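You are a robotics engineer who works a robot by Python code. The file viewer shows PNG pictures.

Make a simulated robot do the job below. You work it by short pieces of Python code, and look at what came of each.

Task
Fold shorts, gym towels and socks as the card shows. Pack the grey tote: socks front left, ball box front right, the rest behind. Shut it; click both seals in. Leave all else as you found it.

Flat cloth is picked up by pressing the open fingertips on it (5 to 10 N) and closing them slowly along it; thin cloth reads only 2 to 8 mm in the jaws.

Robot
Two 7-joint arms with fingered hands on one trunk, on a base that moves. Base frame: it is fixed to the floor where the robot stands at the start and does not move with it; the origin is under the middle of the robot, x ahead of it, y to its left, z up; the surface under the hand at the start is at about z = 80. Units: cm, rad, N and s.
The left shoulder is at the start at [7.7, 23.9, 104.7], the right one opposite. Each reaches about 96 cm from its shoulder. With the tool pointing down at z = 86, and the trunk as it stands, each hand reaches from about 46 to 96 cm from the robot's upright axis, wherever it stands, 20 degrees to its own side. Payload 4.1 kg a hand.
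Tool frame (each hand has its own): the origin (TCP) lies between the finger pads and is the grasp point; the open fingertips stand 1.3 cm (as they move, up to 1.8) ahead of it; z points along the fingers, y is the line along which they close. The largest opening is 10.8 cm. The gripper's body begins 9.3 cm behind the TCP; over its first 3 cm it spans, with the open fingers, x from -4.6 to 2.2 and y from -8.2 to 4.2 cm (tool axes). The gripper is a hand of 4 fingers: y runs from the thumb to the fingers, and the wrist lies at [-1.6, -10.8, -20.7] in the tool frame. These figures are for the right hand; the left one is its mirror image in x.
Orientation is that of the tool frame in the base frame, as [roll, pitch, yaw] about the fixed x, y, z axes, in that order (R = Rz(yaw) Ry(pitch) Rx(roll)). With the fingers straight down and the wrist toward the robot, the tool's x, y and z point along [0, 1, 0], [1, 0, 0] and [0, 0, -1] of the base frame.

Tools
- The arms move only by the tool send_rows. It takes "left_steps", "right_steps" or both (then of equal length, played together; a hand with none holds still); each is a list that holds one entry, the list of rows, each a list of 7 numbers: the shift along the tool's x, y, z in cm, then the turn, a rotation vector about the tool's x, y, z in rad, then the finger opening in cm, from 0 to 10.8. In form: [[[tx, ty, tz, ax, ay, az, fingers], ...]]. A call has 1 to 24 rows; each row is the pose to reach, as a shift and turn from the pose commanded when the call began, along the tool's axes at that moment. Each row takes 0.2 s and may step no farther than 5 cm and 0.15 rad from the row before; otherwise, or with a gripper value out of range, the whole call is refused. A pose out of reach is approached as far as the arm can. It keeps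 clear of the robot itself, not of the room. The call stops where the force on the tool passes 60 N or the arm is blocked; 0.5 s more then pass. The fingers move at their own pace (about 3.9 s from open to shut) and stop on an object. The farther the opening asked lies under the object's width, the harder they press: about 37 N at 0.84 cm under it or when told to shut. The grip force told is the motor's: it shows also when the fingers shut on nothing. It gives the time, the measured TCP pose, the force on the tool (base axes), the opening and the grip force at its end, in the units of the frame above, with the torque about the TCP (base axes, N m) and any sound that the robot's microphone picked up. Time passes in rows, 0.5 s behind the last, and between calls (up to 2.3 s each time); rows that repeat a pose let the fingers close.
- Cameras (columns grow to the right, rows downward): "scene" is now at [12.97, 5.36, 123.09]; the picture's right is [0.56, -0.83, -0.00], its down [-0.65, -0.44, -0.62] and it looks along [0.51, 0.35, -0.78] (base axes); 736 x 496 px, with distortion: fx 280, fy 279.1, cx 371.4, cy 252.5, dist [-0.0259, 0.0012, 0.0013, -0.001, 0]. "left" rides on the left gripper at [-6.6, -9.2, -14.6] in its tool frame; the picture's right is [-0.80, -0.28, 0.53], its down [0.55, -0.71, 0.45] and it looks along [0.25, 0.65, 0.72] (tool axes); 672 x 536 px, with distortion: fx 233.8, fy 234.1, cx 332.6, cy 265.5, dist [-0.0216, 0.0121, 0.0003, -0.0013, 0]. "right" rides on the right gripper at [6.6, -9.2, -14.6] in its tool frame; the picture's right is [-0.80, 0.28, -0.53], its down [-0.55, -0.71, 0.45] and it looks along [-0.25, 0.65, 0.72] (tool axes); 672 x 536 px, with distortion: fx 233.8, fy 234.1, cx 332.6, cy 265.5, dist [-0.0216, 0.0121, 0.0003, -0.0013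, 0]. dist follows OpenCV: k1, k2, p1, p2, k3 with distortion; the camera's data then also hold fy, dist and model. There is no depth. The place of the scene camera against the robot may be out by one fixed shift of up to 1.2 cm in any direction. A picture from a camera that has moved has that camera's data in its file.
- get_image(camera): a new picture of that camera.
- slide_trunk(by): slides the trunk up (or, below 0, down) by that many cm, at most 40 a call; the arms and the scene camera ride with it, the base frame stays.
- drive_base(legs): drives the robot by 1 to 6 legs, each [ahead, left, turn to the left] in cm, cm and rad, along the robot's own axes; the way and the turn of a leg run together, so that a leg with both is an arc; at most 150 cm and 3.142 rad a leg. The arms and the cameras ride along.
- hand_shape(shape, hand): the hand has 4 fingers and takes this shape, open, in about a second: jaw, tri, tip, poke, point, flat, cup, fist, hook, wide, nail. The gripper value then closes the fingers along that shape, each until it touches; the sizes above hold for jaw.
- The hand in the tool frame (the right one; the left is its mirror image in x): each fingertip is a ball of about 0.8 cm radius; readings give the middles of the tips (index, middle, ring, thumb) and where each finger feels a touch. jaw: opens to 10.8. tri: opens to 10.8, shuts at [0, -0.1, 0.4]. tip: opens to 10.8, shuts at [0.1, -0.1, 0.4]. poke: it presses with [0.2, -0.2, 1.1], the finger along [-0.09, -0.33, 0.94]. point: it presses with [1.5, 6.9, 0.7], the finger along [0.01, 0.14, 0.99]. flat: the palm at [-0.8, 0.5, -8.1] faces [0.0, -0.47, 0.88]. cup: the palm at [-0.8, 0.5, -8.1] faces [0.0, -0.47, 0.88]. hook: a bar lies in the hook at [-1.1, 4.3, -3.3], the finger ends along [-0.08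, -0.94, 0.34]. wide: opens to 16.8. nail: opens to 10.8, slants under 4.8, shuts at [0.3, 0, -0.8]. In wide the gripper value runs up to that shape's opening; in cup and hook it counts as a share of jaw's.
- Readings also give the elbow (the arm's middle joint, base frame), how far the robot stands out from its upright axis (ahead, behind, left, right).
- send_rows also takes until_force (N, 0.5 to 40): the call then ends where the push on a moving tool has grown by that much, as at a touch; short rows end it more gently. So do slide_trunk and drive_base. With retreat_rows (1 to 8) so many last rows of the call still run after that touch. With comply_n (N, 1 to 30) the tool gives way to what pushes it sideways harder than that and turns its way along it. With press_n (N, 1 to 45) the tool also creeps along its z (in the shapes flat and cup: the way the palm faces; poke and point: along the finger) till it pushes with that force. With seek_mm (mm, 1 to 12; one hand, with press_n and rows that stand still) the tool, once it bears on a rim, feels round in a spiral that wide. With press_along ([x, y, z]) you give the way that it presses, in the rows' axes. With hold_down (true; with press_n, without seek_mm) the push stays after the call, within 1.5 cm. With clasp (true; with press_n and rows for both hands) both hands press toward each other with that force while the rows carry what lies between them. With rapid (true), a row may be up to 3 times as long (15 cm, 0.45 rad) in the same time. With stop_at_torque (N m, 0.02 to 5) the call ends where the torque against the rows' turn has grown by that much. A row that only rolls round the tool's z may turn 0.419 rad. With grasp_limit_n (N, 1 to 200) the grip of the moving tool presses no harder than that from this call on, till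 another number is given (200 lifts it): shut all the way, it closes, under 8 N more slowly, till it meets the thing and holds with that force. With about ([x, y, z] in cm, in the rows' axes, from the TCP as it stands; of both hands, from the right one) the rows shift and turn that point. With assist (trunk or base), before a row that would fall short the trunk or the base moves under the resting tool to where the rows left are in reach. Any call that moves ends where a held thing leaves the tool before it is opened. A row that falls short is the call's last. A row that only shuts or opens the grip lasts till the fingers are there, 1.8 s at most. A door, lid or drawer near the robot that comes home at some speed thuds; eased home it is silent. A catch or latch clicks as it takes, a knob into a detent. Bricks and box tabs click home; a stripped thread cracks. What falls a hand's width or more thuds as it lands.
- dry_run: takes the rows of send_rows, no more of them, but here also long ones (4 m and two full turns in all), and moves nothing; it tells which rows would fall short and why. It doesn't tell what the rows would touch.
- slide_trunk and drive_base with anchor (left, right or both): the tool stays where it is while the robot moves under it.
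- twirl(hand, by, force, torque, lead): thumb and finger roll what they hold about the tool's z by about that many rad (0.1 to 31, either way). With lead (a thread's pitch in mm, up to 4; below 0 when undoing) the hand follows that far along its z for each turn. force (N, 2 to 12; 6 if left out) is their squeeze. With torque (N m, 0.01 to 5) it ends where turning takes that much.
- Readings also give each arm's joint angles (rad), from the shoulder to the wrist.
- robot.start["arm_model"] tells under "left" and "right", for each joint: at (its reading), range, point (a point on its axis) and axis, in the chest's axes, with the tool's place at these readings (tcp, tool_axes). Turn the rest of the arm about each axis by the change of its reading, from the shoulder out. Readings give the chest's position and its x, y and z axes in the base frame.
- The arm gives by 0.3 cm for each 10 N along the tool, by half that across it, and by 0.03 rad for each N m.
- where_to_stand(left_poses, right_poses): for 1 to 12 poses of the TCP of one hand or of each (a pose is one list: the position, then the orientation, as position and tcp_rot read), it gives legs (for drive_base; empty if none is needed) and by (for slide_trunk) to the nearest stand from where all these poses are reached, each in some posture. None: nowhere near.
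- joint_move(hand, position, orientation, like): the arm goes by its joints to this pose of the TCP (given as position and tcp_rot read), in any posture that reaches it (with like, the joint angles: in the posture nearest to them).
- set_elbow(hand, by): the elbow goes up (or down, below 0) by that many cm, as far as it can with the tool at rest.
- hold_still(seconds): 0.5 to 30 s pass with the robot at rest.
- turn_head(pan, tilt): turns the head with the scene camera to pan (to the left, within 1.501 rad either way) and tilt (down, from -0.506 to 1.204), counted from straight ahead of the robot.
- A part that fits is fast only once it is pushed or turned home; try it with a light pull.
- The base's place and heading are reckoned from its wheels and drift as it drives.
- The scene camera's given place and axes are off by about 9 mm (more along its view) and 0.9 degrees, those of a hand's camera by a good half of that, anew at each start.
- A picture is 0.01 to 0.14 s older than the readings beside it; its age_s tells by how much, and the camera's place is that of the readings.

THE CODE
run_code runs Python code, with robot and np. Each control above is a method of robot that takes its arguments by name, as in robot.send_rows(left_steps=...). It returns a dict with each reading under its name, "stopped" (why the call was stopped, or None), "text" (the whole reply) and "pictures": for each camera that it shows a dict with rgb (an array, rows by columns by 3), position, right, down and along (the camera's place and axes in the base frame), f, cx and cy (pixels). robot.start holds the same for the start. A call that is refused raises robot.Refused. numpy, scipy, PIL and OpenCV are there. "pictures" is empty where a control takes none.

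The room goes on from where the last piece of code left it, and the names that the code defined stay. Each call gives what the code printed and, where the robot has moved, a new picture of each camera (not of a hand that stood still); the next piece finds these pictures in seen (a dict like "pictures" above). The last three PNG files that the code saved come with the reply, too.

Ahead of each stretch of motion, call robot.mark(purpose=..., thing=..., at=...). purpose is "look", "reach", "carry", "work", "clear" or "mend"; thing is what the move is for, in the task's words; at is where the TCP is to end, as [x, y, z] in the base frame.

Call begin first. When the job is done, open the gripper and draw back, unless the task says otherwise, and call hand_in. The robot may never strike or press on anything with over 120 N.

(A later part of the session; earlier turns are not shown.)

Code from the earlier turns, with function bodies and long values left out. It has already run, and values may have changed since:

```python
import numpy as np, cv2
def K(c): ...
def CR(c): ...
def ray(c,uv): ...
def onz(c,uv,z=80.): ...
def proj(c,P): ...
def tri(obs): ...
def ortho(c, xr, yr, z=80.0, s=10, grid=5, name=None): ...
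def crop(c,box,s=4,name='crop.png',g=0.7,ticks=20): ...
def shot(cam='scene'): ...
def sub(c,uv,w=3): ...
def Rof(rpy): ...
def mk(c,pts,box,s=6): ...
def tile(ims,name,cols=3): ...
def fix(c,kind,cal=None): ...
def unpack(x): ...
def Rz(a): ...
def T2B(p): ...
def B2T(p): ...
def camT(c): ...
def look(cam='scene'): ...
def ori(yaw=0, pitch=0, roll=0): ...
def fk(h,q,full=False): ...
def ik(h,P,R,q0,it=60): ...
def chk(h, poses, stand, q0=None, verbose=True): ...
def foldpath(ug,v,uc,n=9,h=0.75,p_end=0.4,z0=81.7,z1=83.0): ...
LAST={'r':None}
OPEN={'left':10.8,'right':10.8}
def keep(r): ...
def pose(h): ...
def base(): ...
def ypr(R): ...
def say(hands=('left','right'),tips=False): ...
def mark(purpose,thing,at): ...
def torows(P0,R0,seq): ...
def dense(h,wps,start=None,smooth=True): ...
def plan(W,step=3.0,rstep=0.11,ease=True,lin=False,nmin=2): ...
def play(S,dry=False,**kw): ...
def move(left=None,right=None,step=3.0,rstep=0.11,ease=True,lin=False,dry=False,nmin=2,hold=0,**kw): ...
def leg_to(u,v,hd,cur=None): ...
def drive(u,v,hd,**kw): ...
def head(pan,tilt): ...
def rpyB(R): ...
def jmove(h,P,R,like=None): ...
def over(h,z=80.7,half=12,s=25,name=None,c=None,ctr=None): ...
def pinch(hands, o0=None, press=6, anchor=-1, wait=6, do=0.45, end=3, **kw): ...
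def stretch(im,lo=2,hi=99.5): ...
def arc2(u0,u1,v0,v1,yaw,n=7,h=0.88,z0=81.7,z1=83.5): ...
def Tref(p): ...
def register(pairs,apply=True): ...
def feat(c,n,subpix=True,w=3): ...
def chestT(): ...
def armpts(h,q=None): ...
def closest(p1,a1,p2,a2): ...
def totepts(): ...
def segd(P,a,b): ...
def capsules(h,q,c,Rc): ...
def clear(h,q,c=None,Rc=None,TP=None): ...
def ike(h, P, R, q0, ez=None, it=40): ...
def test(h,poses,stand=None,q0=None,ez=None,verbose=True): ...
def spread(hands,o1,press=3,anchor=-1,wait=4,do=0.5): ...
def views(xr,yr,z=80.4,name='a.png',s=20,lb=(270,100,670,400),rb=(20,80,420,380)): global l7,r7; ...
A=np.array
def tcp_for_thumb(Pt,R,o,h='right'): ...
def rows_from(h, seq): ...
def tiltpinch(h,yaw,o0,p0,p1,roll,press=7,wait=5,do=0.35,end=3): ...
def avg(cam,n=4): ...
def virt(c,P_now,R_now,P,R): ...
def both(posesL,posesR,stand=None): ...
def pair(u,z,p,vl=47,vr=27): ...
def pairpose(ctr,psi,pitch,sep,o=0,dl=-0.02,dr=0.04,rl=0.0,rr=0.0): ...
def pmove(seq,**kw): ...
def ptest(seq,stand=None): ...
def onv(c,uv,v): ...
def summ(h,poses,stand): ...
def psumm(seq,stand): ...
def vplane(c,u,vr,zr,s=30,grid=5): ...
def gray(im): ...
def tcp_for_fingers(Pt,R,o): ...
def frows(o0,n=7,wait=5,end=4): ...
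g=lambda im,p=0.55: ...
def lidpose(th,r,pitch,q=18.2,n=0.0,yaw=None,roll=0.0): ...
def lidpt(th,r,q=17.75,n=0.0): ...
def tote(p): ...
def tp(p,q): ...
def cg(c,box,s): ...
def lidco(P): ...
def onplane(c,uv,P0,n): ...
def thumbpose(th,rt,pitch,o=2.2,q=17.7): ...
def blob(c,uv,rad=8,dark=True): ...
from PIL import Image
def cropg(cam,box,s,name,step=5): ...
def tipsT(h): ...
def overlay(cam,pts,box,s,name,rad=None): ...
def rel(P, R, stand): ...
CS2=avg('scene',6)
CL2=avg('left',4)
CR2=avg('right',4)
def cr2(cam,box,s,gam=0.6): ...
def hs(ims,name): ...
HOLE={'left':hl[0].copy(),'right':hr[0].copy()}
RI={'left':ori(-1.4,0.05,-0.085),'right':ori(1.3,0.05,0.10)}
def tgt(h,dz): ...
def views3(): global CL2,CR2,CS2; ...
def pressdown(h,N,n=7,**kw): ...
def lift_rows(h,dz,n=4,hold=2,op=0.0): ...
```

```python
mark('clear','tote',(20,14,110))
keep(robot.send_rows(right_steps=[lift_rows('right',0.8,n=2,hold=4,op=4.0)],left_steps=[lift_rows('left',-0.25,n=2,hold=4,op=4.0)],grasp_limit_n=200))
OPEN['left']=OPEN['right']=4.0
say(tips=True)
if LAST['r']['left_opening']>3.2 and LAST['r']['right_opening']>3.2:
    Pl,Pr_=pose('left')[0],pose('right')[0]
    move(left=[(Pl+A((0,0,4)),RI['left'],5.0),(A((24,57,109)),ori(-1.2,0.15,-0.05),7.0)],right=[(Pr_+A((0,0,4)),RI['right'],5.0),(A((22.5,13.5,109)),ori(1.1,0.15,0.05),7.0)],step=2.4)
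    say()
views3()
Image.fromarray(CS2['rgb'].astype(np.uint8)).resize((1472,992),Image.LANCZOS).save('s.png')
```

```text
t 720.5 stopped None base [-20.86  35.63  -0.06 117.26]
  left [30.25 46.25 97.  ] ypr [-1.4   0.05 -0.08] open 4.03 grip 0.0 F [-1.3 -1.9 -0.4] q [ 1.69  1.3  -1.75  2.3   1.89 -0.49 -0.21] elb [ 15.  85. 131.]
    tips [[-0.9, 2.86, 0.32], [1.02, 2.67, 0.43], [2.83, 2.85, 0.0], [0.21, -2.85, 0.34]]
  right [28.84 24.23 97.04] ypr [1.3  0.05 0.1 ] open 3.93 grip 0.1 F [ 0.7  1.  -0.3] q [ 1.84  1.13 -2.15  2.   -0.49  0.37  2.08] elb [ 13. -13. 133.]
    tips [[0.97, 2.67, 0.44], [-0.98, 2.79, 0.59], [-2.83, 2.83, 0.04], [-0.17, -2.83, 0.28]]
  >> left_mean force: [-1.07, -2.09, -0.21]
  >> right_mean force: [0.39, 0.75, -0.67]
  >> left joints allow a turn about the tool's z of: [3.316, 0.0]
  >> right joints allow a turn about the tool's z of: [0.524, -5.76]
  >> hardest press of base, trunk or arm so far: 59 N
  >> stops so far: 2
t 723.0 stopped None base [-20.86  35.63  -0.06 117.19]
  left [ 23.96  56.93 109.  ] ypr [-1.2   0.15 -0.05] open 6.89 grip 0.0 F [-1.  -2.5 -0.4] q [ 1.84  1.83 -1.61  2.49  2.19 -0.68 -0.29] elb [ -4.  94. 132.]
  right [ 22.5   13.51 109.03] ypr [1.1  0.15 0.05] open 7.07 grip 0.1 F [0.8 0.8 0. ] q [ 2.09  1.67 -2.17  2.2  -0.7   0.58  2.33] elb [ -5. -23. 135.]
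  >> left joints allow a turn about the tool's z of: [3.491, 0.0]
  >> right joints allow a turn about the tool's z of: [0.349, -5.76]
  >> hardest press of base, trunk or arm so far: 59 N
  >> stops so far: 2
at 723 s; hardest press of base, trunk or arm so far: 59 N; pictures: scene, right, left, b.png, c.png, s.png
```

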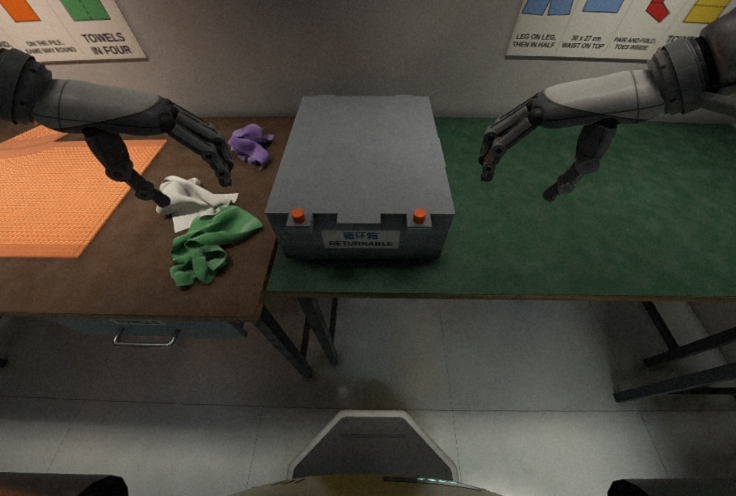

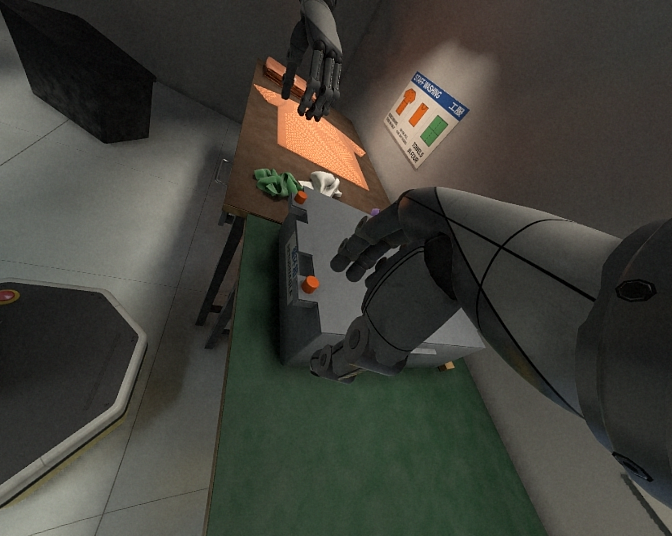

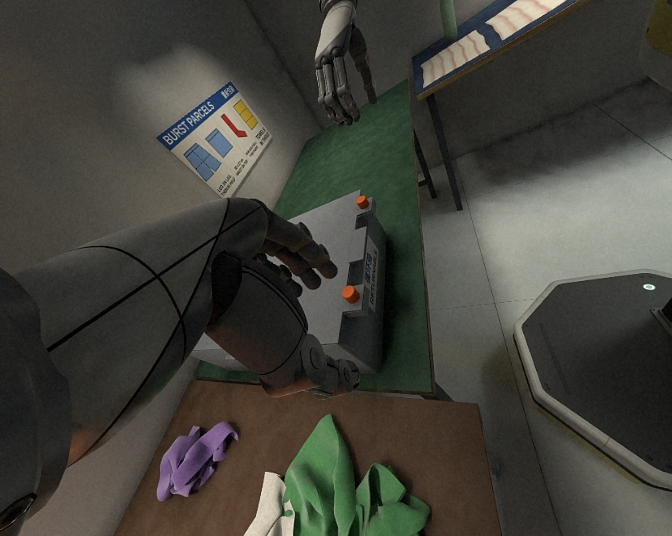

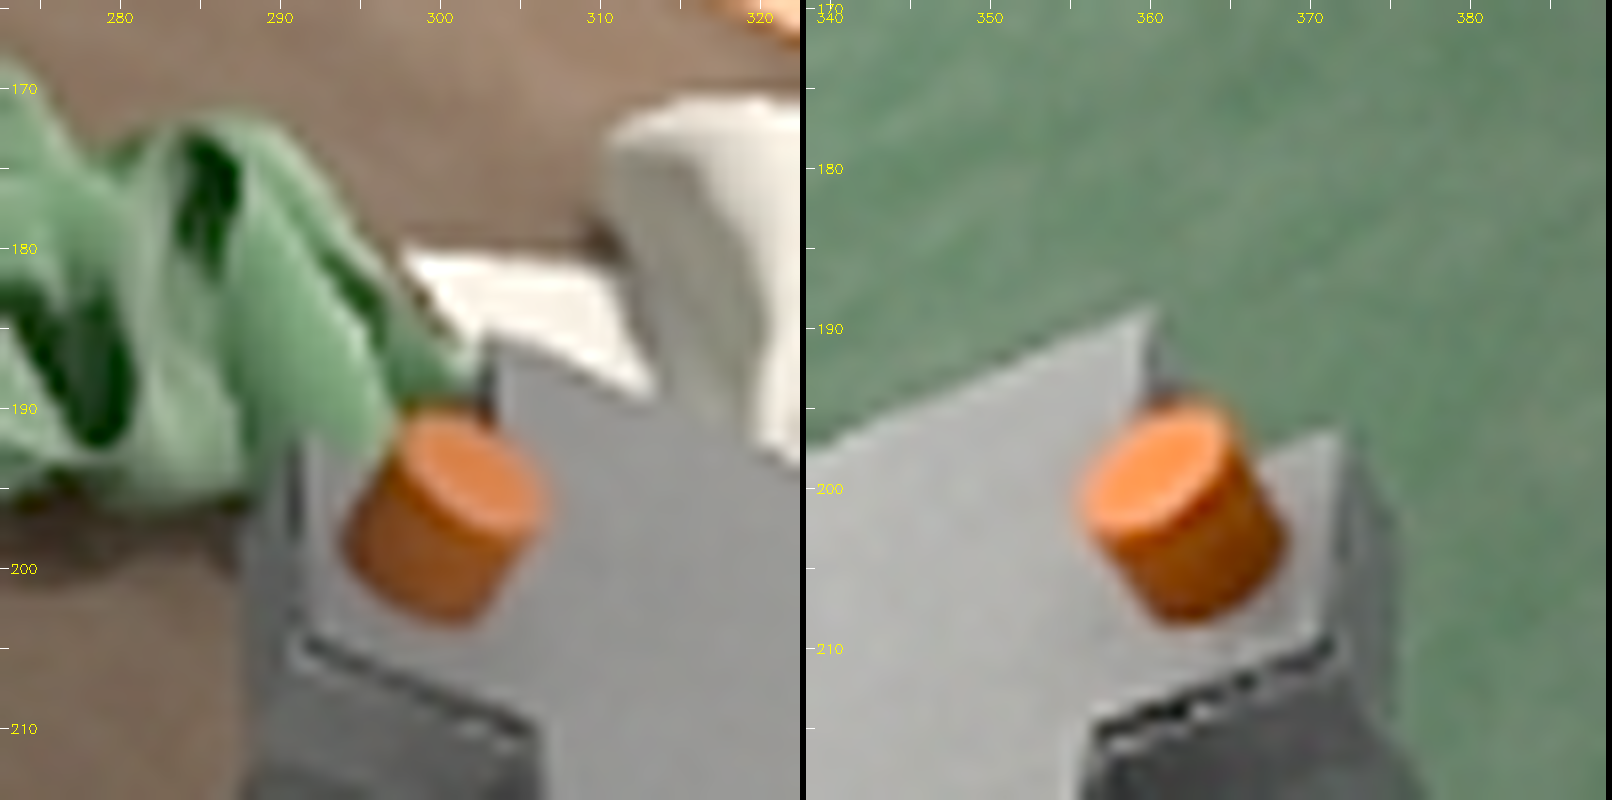

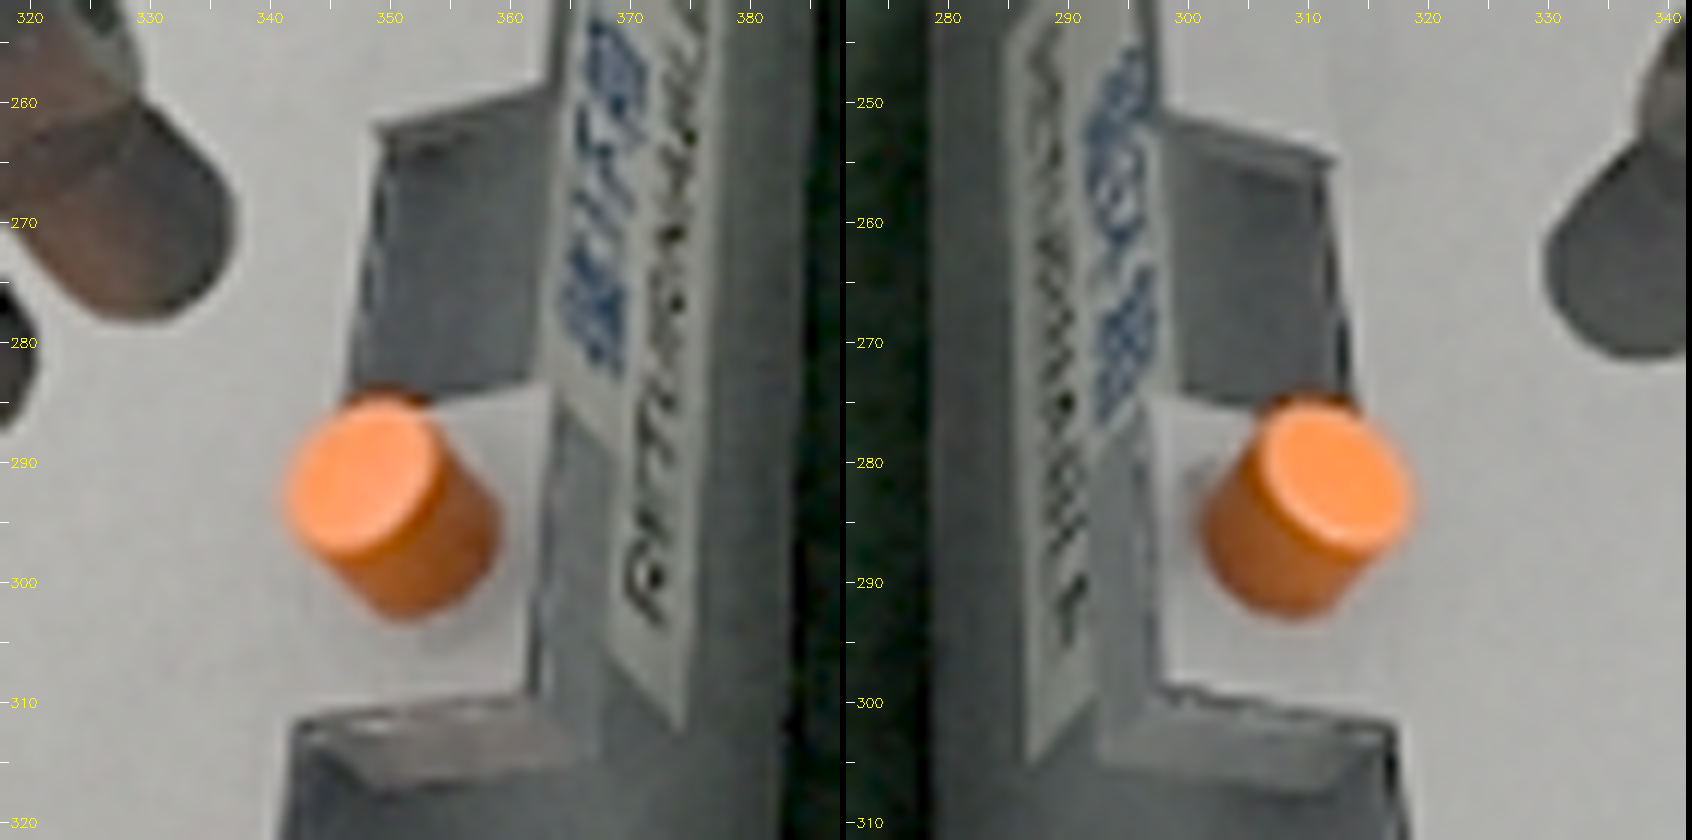

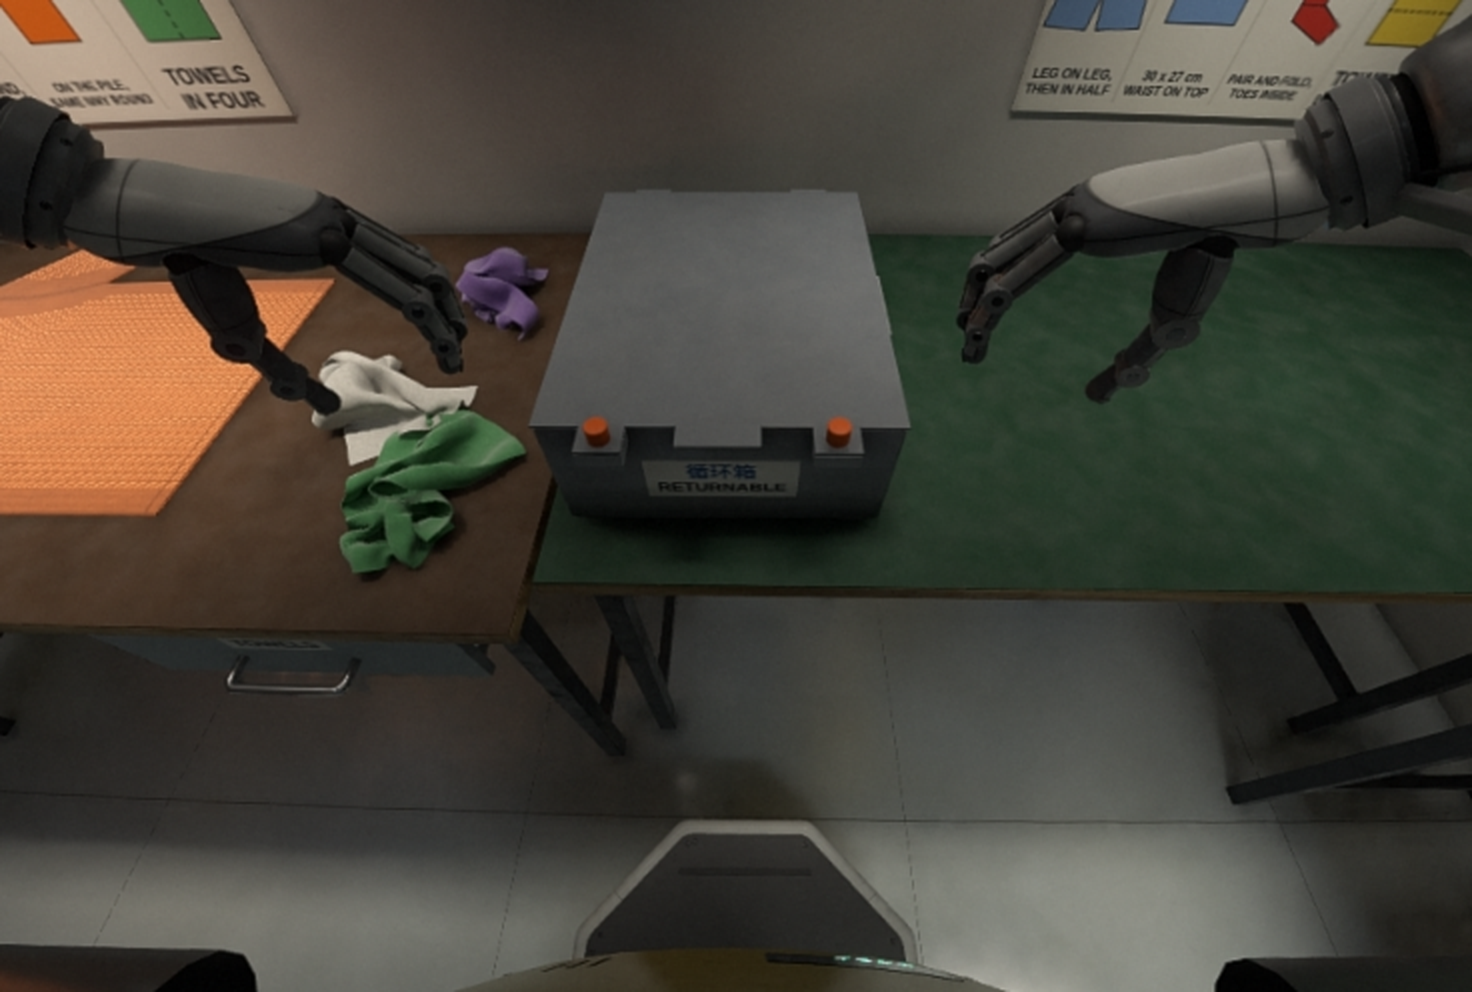

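```python
a_=tri([(CR2,(302.1,193.8)),(CL2,(347.6,291.0))]); b_=tri([(CL2,(360.3,198.7)),(CR2,(312.3,280.6))])
print(a_,b_,'above tab',a_[0][2]-HOLE['left'][2],b_[0][2]-HOLE['right'][2],'(head height in block 1.77)')
```

```text
(array([30.11, 46.28, 97.15]), [0.09233060843245733, 0.09233060843244004]) (array([28.78, 24.49, 97.26]), [0.06557448090609595, 0.0655744809061141]) above tab 1.8280041713940847 1.8775269003502189 (head height in block 1.77)
at 723 s; hardest press of base, trunk or arm so far: 59 N; pictures: none, as the robot has not moved
```

Request:
hand_in()

```text
Handed in.
```

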